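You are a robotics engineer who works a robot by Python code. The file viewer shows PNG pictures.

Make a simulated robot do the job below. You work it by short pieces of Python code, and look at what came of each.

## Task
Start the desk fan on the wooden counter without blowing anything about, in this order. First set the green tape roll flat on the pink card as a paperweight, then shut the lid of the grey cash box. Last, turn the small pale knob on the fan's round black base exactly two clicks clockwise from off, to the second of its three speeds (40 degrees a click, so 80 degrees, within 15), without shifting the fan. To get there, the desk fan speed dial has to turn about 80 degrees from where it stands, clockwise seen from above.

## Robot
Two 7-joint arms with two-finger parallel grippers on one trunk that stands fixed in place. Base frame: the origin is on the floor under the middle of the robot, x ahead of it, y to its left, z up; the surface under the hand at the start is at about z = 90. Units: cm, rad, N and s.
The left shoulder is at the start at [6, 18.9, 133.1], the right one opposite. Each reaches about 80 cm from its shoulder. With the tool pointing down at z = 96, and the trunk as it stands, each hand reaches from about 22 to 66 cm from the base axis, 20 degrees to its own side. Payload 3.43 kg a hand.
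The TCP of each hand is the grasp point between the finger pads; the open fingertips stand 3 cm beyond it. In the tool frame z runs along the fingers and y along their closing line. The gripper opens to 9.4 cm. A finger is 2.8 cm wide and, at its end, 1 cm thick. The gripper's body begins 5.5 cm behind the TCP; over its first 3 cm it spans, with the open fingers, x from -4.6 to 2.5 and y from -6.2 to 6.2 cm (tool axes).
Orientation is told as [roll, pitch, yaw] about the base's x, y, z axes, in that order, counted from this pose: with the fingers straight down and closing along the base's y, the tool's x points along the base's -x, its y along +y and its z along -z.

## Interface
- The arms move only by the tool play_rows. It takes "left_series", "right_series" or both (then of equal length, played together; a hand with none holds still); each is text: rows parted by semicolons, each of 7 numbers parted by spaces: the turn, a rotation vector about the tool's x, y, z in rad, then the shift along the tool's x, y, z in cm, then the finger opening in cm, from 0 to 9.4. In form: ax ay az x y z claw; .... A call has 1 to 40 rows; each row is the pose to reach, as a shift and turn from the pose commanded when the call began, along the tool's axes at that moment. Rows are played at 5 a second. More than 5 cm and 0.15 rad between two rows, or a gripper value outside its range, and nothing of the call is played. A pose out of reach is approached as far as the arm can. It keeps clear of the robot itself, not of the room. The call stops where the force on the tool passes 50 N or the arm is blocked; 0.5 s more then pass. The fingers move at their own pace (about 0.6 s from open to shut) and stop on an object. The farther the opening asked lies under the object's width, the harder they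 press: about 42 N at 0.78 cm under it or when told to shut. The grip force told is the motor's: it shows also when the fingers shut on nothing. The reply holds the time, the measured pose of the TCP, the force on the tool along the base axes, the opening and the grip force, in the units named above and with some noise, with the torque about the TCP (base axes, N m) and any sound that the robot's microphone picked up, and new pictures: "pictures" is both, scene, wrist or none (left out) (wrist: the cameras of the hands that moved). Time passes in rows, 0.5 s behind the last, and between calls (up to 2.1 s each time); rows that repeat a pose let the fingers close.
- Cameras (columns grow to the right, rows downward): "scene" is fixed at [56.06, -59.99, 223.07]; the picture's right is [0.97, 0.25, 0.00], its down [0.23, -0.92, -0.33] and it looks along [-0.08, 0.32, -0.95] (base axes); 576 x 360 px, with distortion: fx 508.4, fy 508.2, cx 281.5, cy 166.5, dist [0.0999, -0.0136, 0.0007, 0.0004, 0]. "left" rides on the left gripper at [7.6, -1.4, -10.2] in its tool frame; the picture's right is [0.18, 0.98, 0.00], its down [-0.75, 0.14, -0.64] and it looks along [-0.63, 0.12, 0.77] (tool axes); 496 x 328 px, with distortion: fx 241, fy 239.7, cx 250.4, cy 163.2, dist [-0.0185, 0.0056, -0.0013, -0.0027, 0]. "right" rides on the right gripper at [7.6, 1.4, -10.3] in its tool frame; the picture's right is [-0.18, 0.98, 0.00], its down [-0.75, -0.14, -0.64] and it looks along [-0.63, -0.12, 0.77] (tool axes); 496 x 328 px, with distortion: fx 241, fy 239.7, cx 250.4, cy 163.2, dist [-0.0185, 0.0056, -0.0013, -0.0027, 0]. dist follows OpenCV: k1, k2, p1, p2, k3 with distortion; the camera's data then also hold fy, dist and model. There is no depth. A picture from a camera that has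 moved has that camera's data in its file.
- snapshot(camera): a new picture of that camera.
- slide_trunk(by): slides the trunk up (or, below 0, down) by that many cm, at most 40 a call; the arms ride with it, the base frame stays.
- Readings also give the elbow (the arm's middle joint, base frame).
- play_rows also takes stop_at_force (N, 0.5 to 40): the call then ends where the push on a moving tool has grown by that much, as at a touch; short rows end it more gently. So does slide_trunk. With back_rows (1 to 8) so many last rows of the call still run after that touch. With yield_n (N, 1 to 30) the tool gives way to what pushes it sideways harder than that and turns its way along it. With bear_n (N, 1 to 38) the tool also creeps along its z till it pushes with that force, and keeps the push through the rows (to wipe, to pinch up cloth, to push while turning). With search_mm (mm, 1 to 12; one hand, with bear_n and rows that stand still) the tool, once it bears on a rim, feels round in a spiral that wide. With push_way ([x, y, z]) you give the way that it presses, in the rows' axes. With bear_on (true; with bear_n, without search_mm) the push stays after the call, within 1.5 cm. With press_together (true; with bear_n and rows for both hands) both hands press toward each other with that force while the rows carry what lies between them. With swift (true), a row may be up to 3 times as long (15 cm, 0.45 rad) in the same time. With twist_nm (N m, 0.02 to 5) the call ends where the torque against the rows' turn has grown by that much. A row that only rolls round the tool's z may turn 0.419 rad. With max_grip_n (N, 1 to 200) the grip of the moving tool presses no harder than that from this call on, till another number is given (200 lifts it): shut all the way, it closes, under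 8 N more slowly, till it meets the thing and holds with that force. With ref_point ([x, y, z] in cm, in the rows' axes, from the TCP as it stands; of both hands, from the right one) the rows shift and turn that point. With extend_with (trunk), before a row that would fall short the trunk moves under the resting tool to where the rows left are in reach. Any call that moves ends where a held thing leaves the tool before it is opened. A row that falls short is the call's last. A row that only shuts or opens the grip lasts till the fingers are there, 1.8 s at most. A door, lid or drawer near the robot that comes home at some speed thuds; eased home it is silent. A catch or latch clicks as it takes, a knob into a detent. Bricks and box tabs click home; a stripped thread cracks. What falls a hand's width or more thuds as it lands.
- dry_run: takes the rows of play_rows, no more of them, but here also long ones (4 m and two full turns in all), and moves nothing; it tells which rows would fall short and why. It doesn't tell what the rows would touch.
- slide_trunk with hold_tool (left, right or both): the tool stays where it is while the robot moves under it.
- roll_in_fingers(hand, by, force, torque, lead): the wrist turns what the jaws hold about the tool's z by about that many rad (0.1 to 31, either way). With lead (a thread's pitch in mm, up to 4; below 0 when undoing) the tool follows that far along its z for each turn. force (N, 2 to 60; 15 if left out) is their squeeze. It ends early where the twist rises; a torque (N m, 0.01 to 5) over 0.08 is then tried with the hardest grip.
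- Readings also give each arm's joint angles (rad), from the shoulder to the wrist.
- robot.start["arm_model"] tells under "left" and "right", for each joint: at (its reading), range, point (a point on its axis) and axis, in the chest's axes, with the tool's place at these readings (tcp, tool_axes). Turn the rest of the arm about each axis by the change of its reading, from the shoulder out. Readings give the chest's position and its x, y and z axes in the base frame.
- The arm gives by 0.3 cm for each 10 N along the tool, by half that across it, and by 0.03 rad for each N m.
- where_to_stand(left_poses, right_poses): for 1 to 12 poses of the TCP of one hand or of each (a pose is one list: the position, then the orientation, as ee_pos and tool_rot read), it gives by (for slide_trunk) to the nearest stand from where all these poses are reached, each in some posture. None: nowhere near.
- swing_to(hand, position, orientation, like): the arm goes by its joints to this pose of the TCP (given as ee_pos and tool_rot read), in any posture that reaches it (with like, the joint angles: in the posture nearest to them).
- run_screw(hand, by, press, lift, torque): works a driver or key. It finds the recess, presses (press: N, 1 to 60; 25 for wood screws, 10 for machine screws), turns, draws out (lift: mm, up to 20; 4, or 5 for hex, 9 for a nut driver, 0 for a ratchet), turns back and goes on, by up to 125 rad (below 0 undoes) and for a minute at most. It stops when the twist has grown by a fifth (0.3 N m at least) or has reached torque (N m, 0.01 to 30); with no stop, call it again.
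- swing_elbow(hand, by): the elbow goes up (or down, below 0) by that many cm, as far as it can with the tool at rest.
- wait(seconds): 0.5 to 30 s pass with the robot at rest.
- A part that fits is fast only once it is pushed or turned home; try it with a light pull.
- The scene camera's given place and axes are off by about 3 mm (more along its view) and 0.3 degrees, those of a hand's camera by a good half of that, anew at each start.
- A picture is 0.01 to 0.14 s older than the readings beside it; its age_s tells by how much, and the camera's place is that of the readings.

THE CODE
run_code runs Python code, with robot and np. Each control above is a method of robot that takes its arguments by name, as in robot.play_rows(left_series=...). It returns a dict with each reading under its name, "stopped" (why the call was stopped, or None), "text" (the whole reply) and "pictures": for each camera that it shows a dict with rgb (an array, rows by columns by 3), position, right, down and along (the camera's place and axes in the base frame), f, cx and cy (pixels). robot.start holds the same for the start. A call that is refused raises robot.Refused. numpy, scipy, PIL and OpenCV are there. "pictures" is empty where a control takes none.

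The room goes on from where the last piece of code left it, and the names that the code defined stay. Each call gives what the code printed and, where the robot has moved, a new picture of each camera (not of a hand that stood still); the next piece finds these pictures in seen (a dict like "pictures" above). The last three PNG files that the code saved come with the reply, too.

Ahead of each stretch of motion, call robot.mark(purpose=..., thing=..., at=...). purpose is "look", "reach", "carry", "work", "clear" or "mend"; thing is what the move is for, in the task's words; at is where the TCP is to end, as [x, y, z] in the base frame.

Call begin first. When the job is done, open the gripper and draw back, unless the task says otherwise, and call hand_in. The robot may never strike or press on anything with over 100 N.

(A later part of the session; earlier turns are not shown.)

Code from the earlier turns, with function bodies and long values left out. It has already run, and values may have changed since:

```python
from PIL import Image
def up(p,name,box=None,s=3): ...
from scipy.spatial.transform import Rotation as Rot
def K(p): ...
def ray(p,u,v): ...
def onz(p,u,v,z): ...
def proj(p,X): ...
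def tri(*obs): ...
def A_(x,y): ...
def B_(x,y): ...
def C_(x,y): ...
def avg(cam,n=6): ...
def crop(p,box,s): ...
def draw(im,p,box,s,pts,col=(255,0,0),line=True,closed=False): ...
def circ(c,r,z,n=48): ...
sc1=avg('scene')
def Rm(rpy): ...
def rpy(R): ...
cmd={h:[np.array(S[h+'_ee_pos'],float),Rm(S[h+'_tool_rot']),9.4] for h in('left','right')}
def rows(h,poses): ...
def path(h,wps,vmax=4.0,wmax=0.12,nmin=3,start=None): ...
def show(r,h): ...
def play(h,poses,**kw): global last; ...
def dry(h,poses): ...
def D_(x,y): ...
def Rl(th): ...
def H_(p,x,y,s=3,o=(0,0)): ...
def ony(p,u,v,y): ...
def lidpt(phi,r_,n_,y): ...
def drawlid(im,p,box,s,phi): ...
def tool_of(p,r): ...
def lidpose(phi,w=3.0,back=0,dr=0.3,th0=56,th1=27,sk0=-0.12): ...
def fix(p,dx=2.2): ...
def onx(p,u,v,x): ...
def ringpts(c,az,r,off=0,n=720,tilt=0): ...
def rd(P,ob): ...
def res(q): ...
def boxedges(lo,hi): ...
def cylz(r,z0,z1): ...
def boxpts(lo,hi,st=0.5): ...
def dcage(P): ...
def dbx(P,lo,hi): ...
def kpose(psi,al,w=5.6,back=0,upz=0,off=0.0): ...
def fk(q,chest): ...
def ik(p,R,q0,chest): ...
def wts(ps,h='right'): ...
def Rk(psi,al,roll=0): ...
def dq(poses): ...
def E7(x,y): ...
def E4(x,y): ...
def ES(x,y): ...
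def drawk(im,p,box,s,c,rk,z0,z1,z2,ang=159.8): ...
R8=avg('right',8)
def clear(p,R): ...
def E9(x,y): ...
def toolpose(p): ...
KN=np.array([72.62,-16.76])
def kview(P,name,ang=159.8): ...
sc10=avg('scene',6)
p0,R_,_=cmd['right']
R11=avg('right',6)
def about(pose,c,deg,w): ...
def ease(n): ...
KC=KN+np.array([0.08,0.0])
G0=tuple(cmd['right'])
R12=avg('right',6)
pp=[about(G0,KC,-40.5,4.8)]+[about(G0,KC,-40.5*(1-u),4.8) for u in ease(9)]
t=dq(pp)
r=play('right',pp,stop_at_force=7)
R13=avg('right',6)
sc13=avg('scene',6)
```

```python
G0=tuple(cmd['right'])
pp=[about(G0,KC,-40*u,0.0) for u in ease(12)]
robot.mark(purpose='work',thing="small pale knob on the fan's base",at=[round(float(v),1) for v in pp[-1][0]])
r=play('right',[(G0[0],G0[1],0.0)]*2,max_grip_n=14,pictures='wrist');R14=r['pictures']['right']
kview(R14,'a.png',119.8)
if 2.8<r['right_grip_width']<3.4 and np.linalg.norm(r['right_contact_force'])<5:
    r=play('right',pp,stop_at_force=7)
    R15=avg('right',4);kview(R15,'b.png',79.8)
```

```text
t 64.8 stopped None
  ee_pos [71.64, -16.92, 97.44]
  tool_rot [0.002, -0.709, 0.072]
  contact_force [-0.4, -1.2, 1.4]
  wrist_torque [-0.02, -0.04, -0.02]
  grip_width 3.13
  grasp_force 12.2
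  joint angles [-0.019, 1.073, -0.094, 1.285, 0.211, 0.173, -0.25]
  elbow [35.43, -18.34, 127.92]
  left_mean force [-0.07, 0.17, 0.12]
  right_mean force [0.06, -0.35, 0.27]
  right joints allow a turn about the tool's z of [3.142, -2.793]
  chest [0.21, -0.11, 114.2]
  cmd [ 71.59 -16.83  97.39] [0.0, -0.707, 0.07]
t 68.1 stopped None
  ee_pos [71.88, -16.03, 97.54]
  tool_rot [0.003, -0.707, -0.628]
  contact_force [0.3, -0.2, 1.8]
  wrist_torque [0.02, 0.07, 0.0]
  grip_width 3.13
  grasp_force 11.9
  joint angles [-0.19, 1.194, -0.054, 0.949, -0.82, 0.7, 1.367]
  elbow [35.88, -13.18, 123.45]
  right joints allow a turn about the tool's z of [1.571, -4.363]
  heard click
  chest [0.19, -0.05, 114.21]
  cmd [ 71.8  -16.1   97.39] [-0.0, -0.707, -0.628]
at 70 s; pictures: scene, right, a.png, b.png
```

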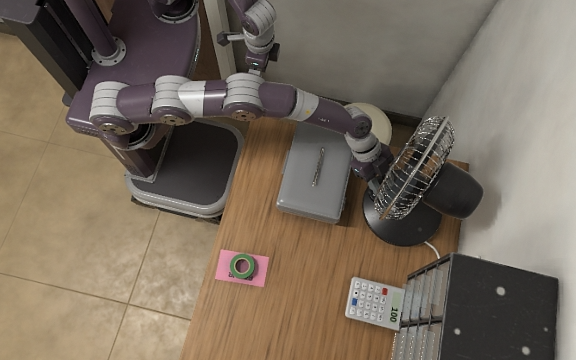

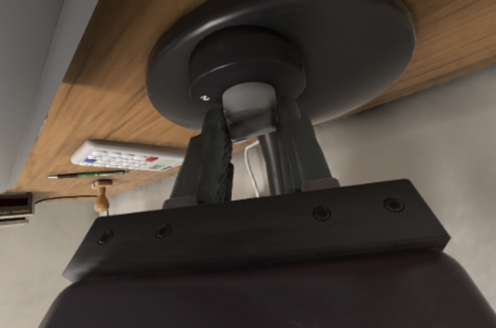

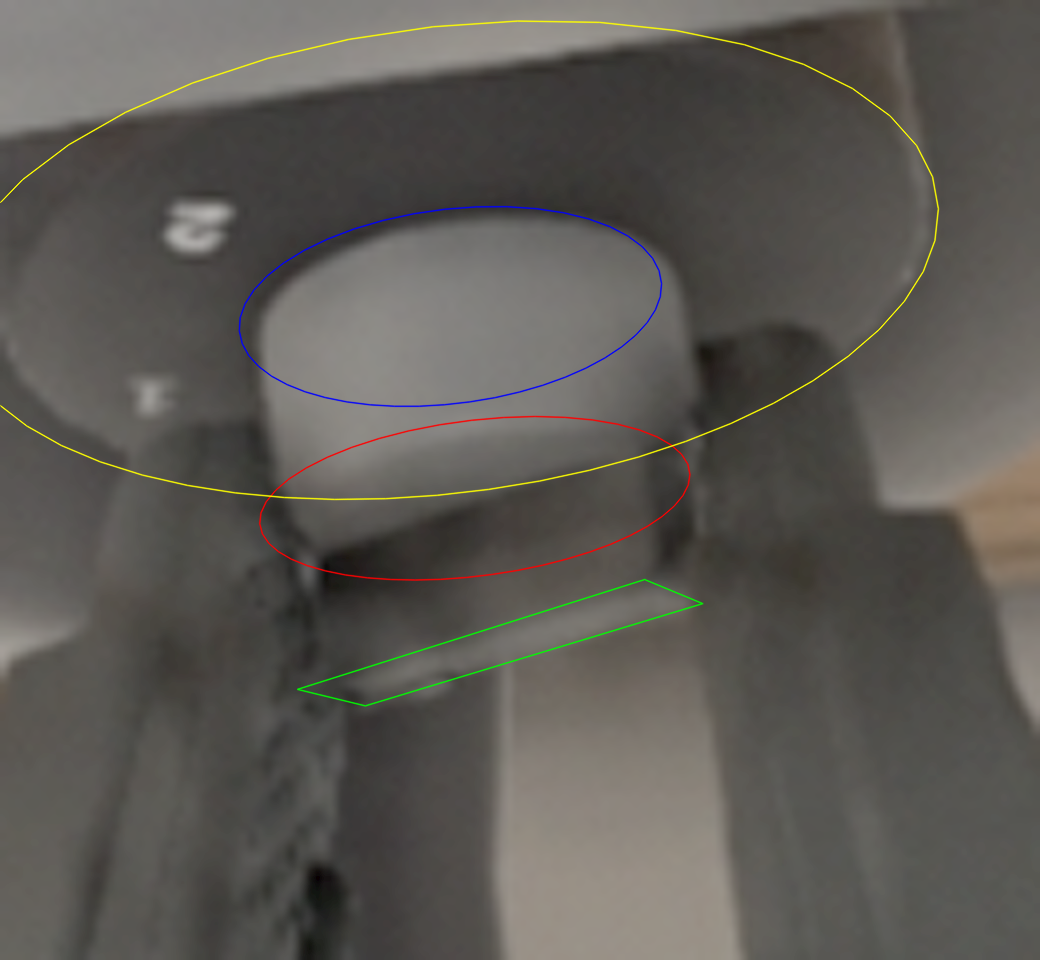

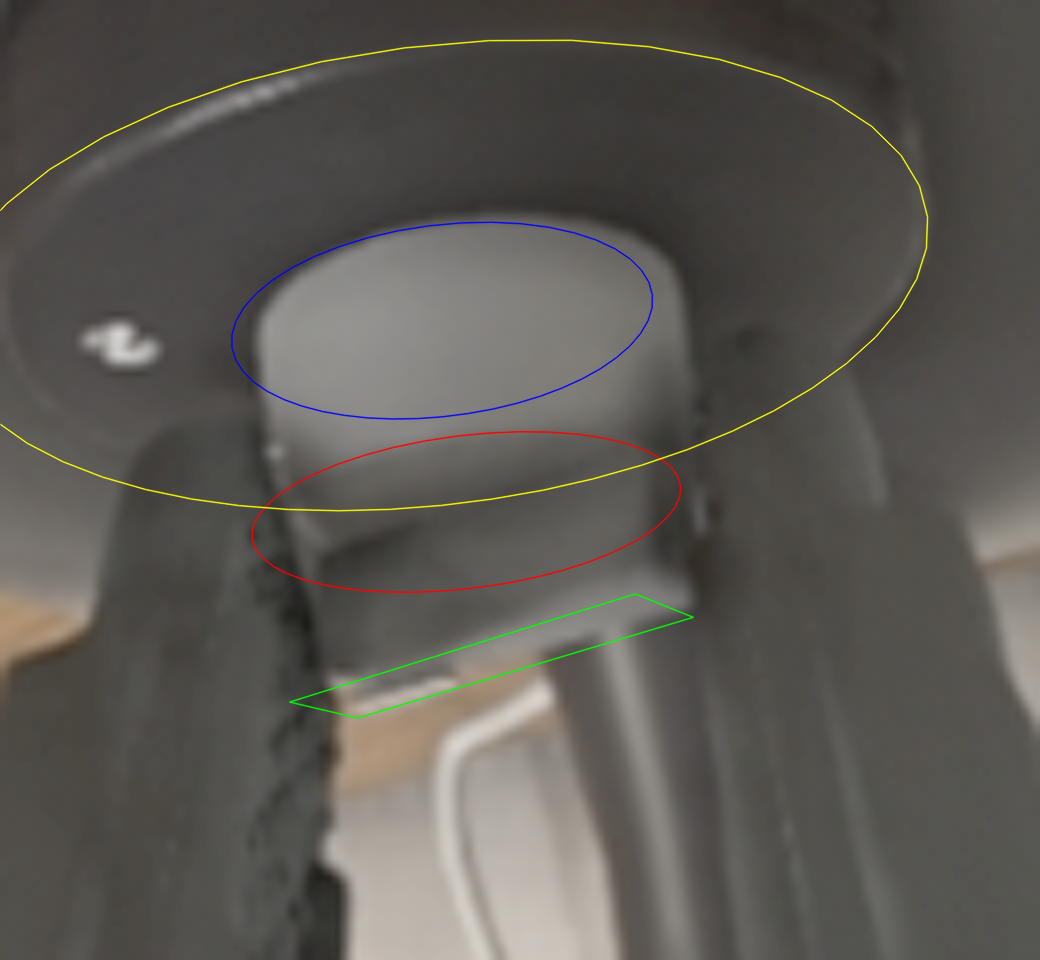

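```python
G=tuple(cmd['right']);st=(G[0],G[1],5.2)
pp=[st]+path('right',[kpose(146,40.5,5.4,back=3,off=0.5),kpose(156,39,5.8,back=7,off=2),((57,-16.0,109),Rk(176,28),7.0)],start=st,vmax=3,wmax=0.1)
for p,R,_ in pp: print(p,clear(p,R))
t=dq(pp);print(t);assert 'every row' in t
robot.mark(purpose='clear',thing="small pale knob on the fan's base",at=[57,-16,109])
r=play('right',pp)
R16=avg('right',10);sc16=avg('scene',6)
ims=[]
for P,ang in [(R8,159.8),(R16,79.8)]:
    c=proj(fix(P),[*KN,95.2])[0].round().astype(int);box=(c[0]-30,c[1]-30,c[0]+30,c[1]+30)
    im=crop(P,box,11);im=(255*(im/255.)**0.7).astype(np.uint8);raw=im.copy();drawk(im,fix(P),box,11,KN,1.6,93.72,95.25,96.3,ang);ims.append(np.vstack([raw,im]))
Image.fromarray(np.hstack(ims)).save('a.png')
Image.fromarray(np.vstack([crop(p,(200,100,500,300),3) for p in (sc1,sc16)])).save('b.png')
```

```text
[ 71.8  -16.1   97.39] cage 1.1(bump) cyl -0.1(bump) box 0.8(cam)
[ 71.44 -15.82  97.87] cage 1.3(bump) cyl 0.4(bump) box 1.3(cam)
[ 70.5  -15.21  98.99] cage 2.1(bump) cyl 1.5(bump) box 2.4(cam)
[ 68.85 -14.49 100.61] cage 3.6(bump) cyl 3.3(bump) box 4.1(cam)
[ 66.82 -13.89 102.25] cage 5.6(bump) cyl 5.5(bump) box 5.0(cam)
[ 64.78 -13.86 103.8 ] cage 7.1(bump) cyl 7.3(bump) box 6.6(cam)
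[ 62.71 -14.05 105.3 ] cage 8.5(bump) cyl 8.8(bump) box 8.8(body)
[ 60.62 -14.48 106.73] cage 9.8(bump) cyl 10.1(bump) box 10.4(body)
[ 58.72 -15.15 107.96] cage 11.1(bump) cyl 11.3(bump) box 11.9(body)
[ 57.5  -15.72 108.7 ] cage 11.8(bump) cyl 11.9(bump) box 12.8(body)
[ 57. -16. 109.] cage 12.1(bump) cyl 12.2(bump) box 13.2(body)
every row is in reach
t 75.2 stopped None
  ee_pos [56.99, -16.06, 108.92]
  tool_rot [0.003, -0.493, -0.068]
  contact_force [1.1, 0.9, -0.7]
  wrist_torque [-0.02, -0.02, 0.0]
  grip_width 6.9
  grasp_force 0.1
  joint angles [-0.084, 0.483, -0.012, 1.758, -0.171, 0.428, 0.29]
  elbow [23.46, -17.28, 140.83]
  right joints allow a turn about the tool's z of [2.618, -3.316]
  chest [0.17, -0.11, 114.28]
  cmd [ 57. -16. 109.] [-0.0, -0.489, -0.07]
at 82 s; pictures: scene, right, a.png, b.png
```

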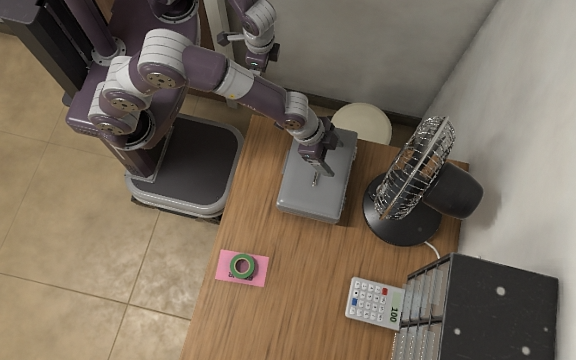

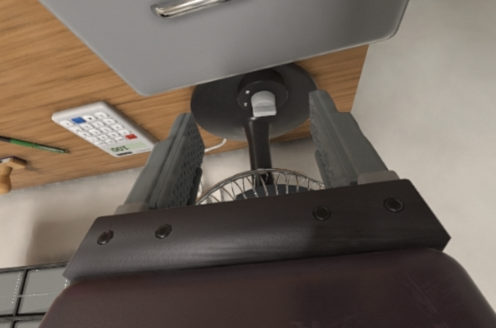

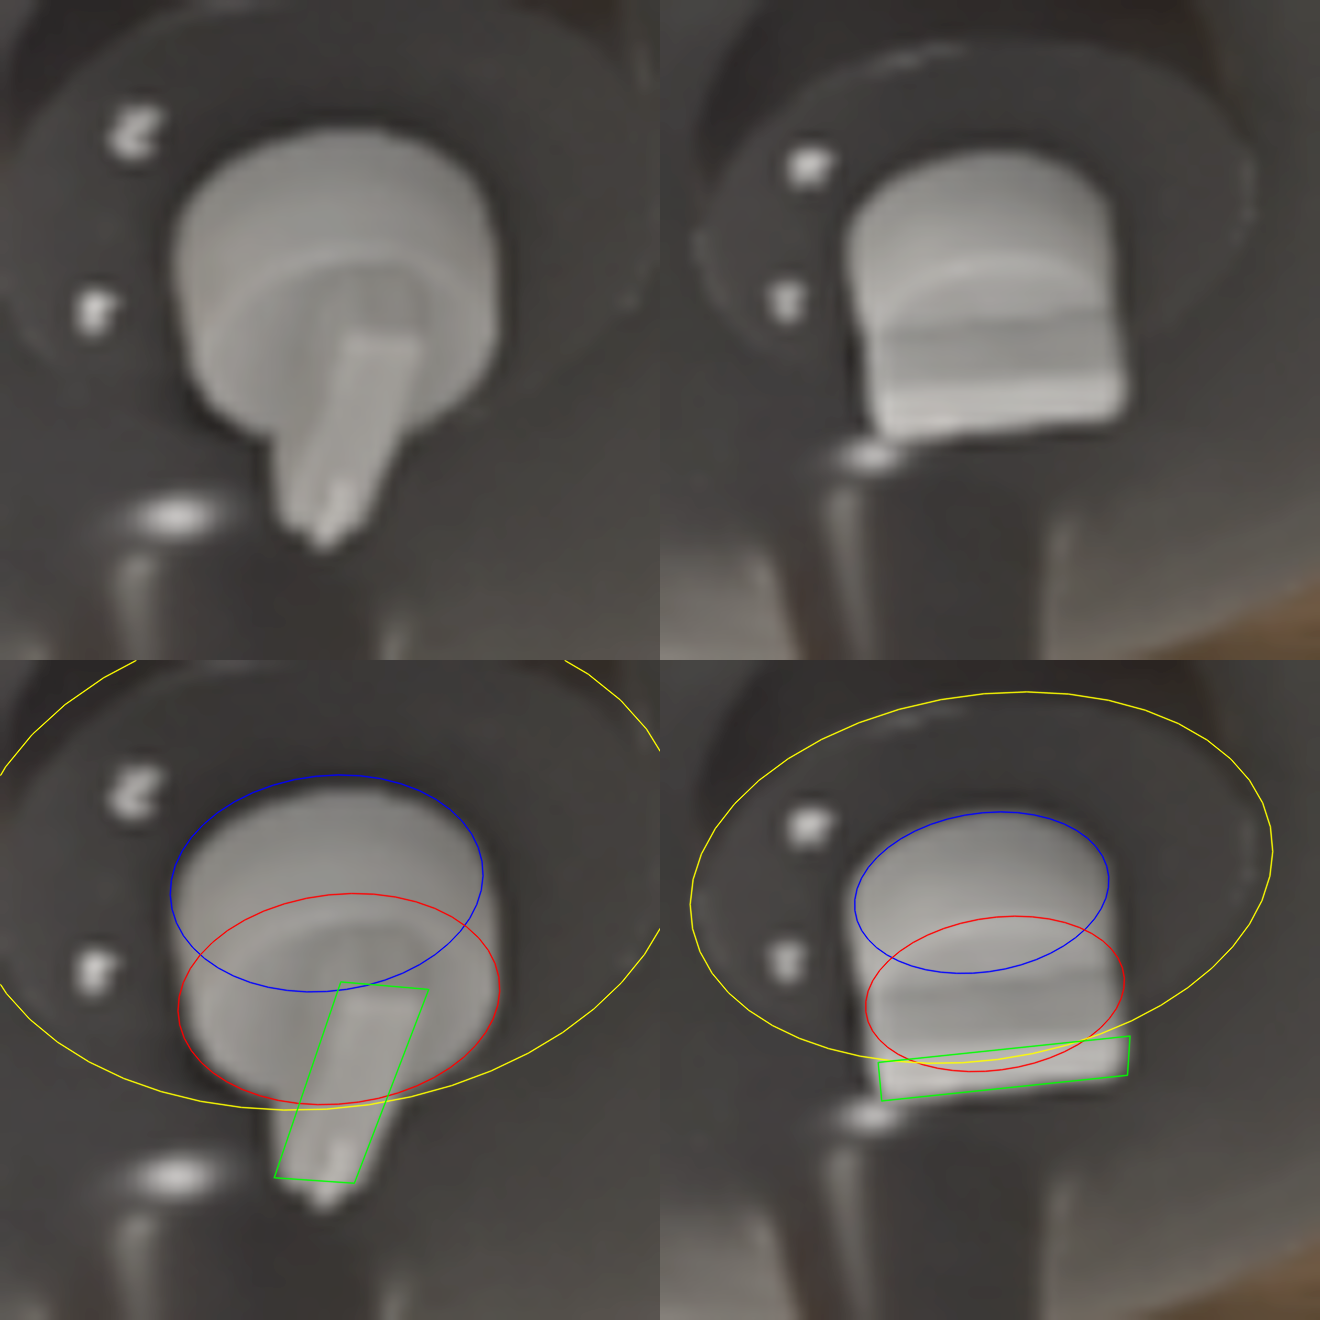

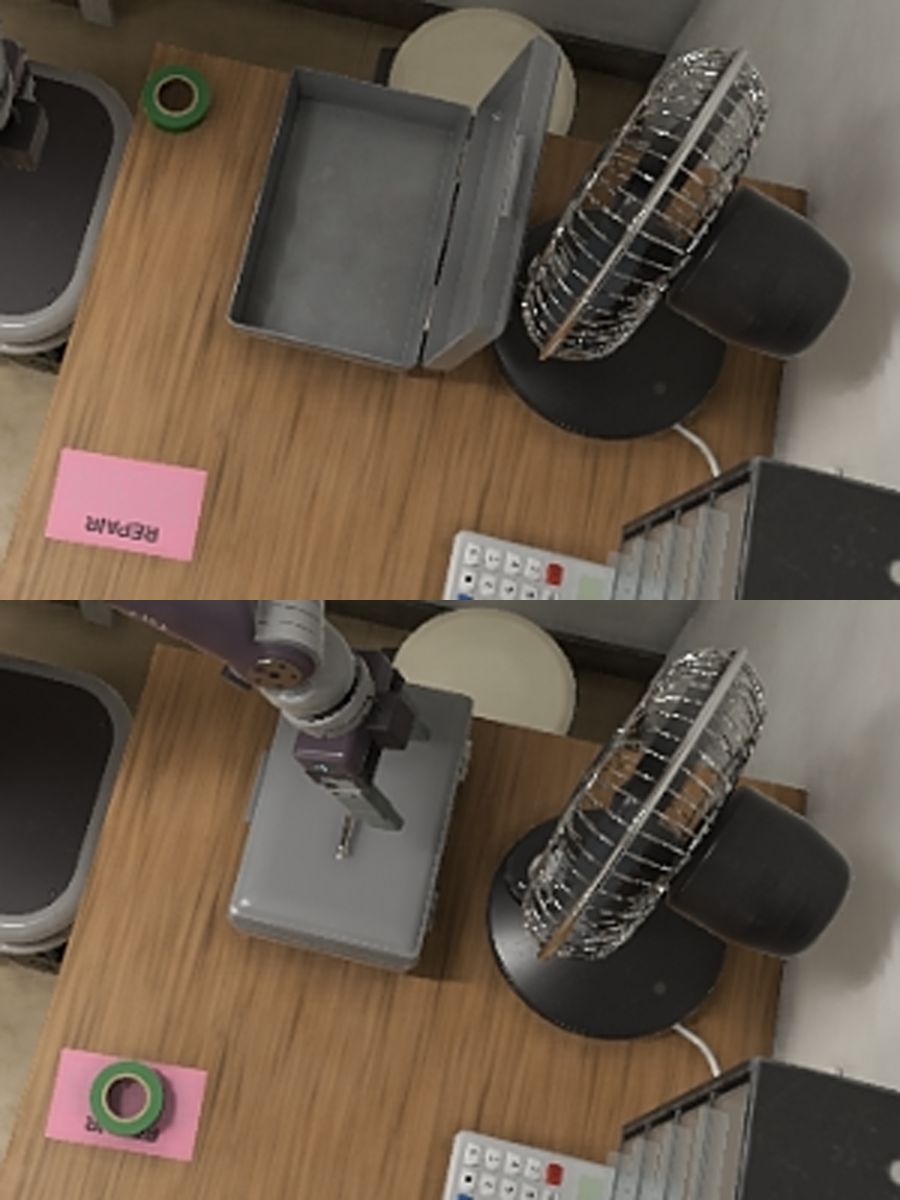

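Request:
hand_in()

```text
Handed in.
```

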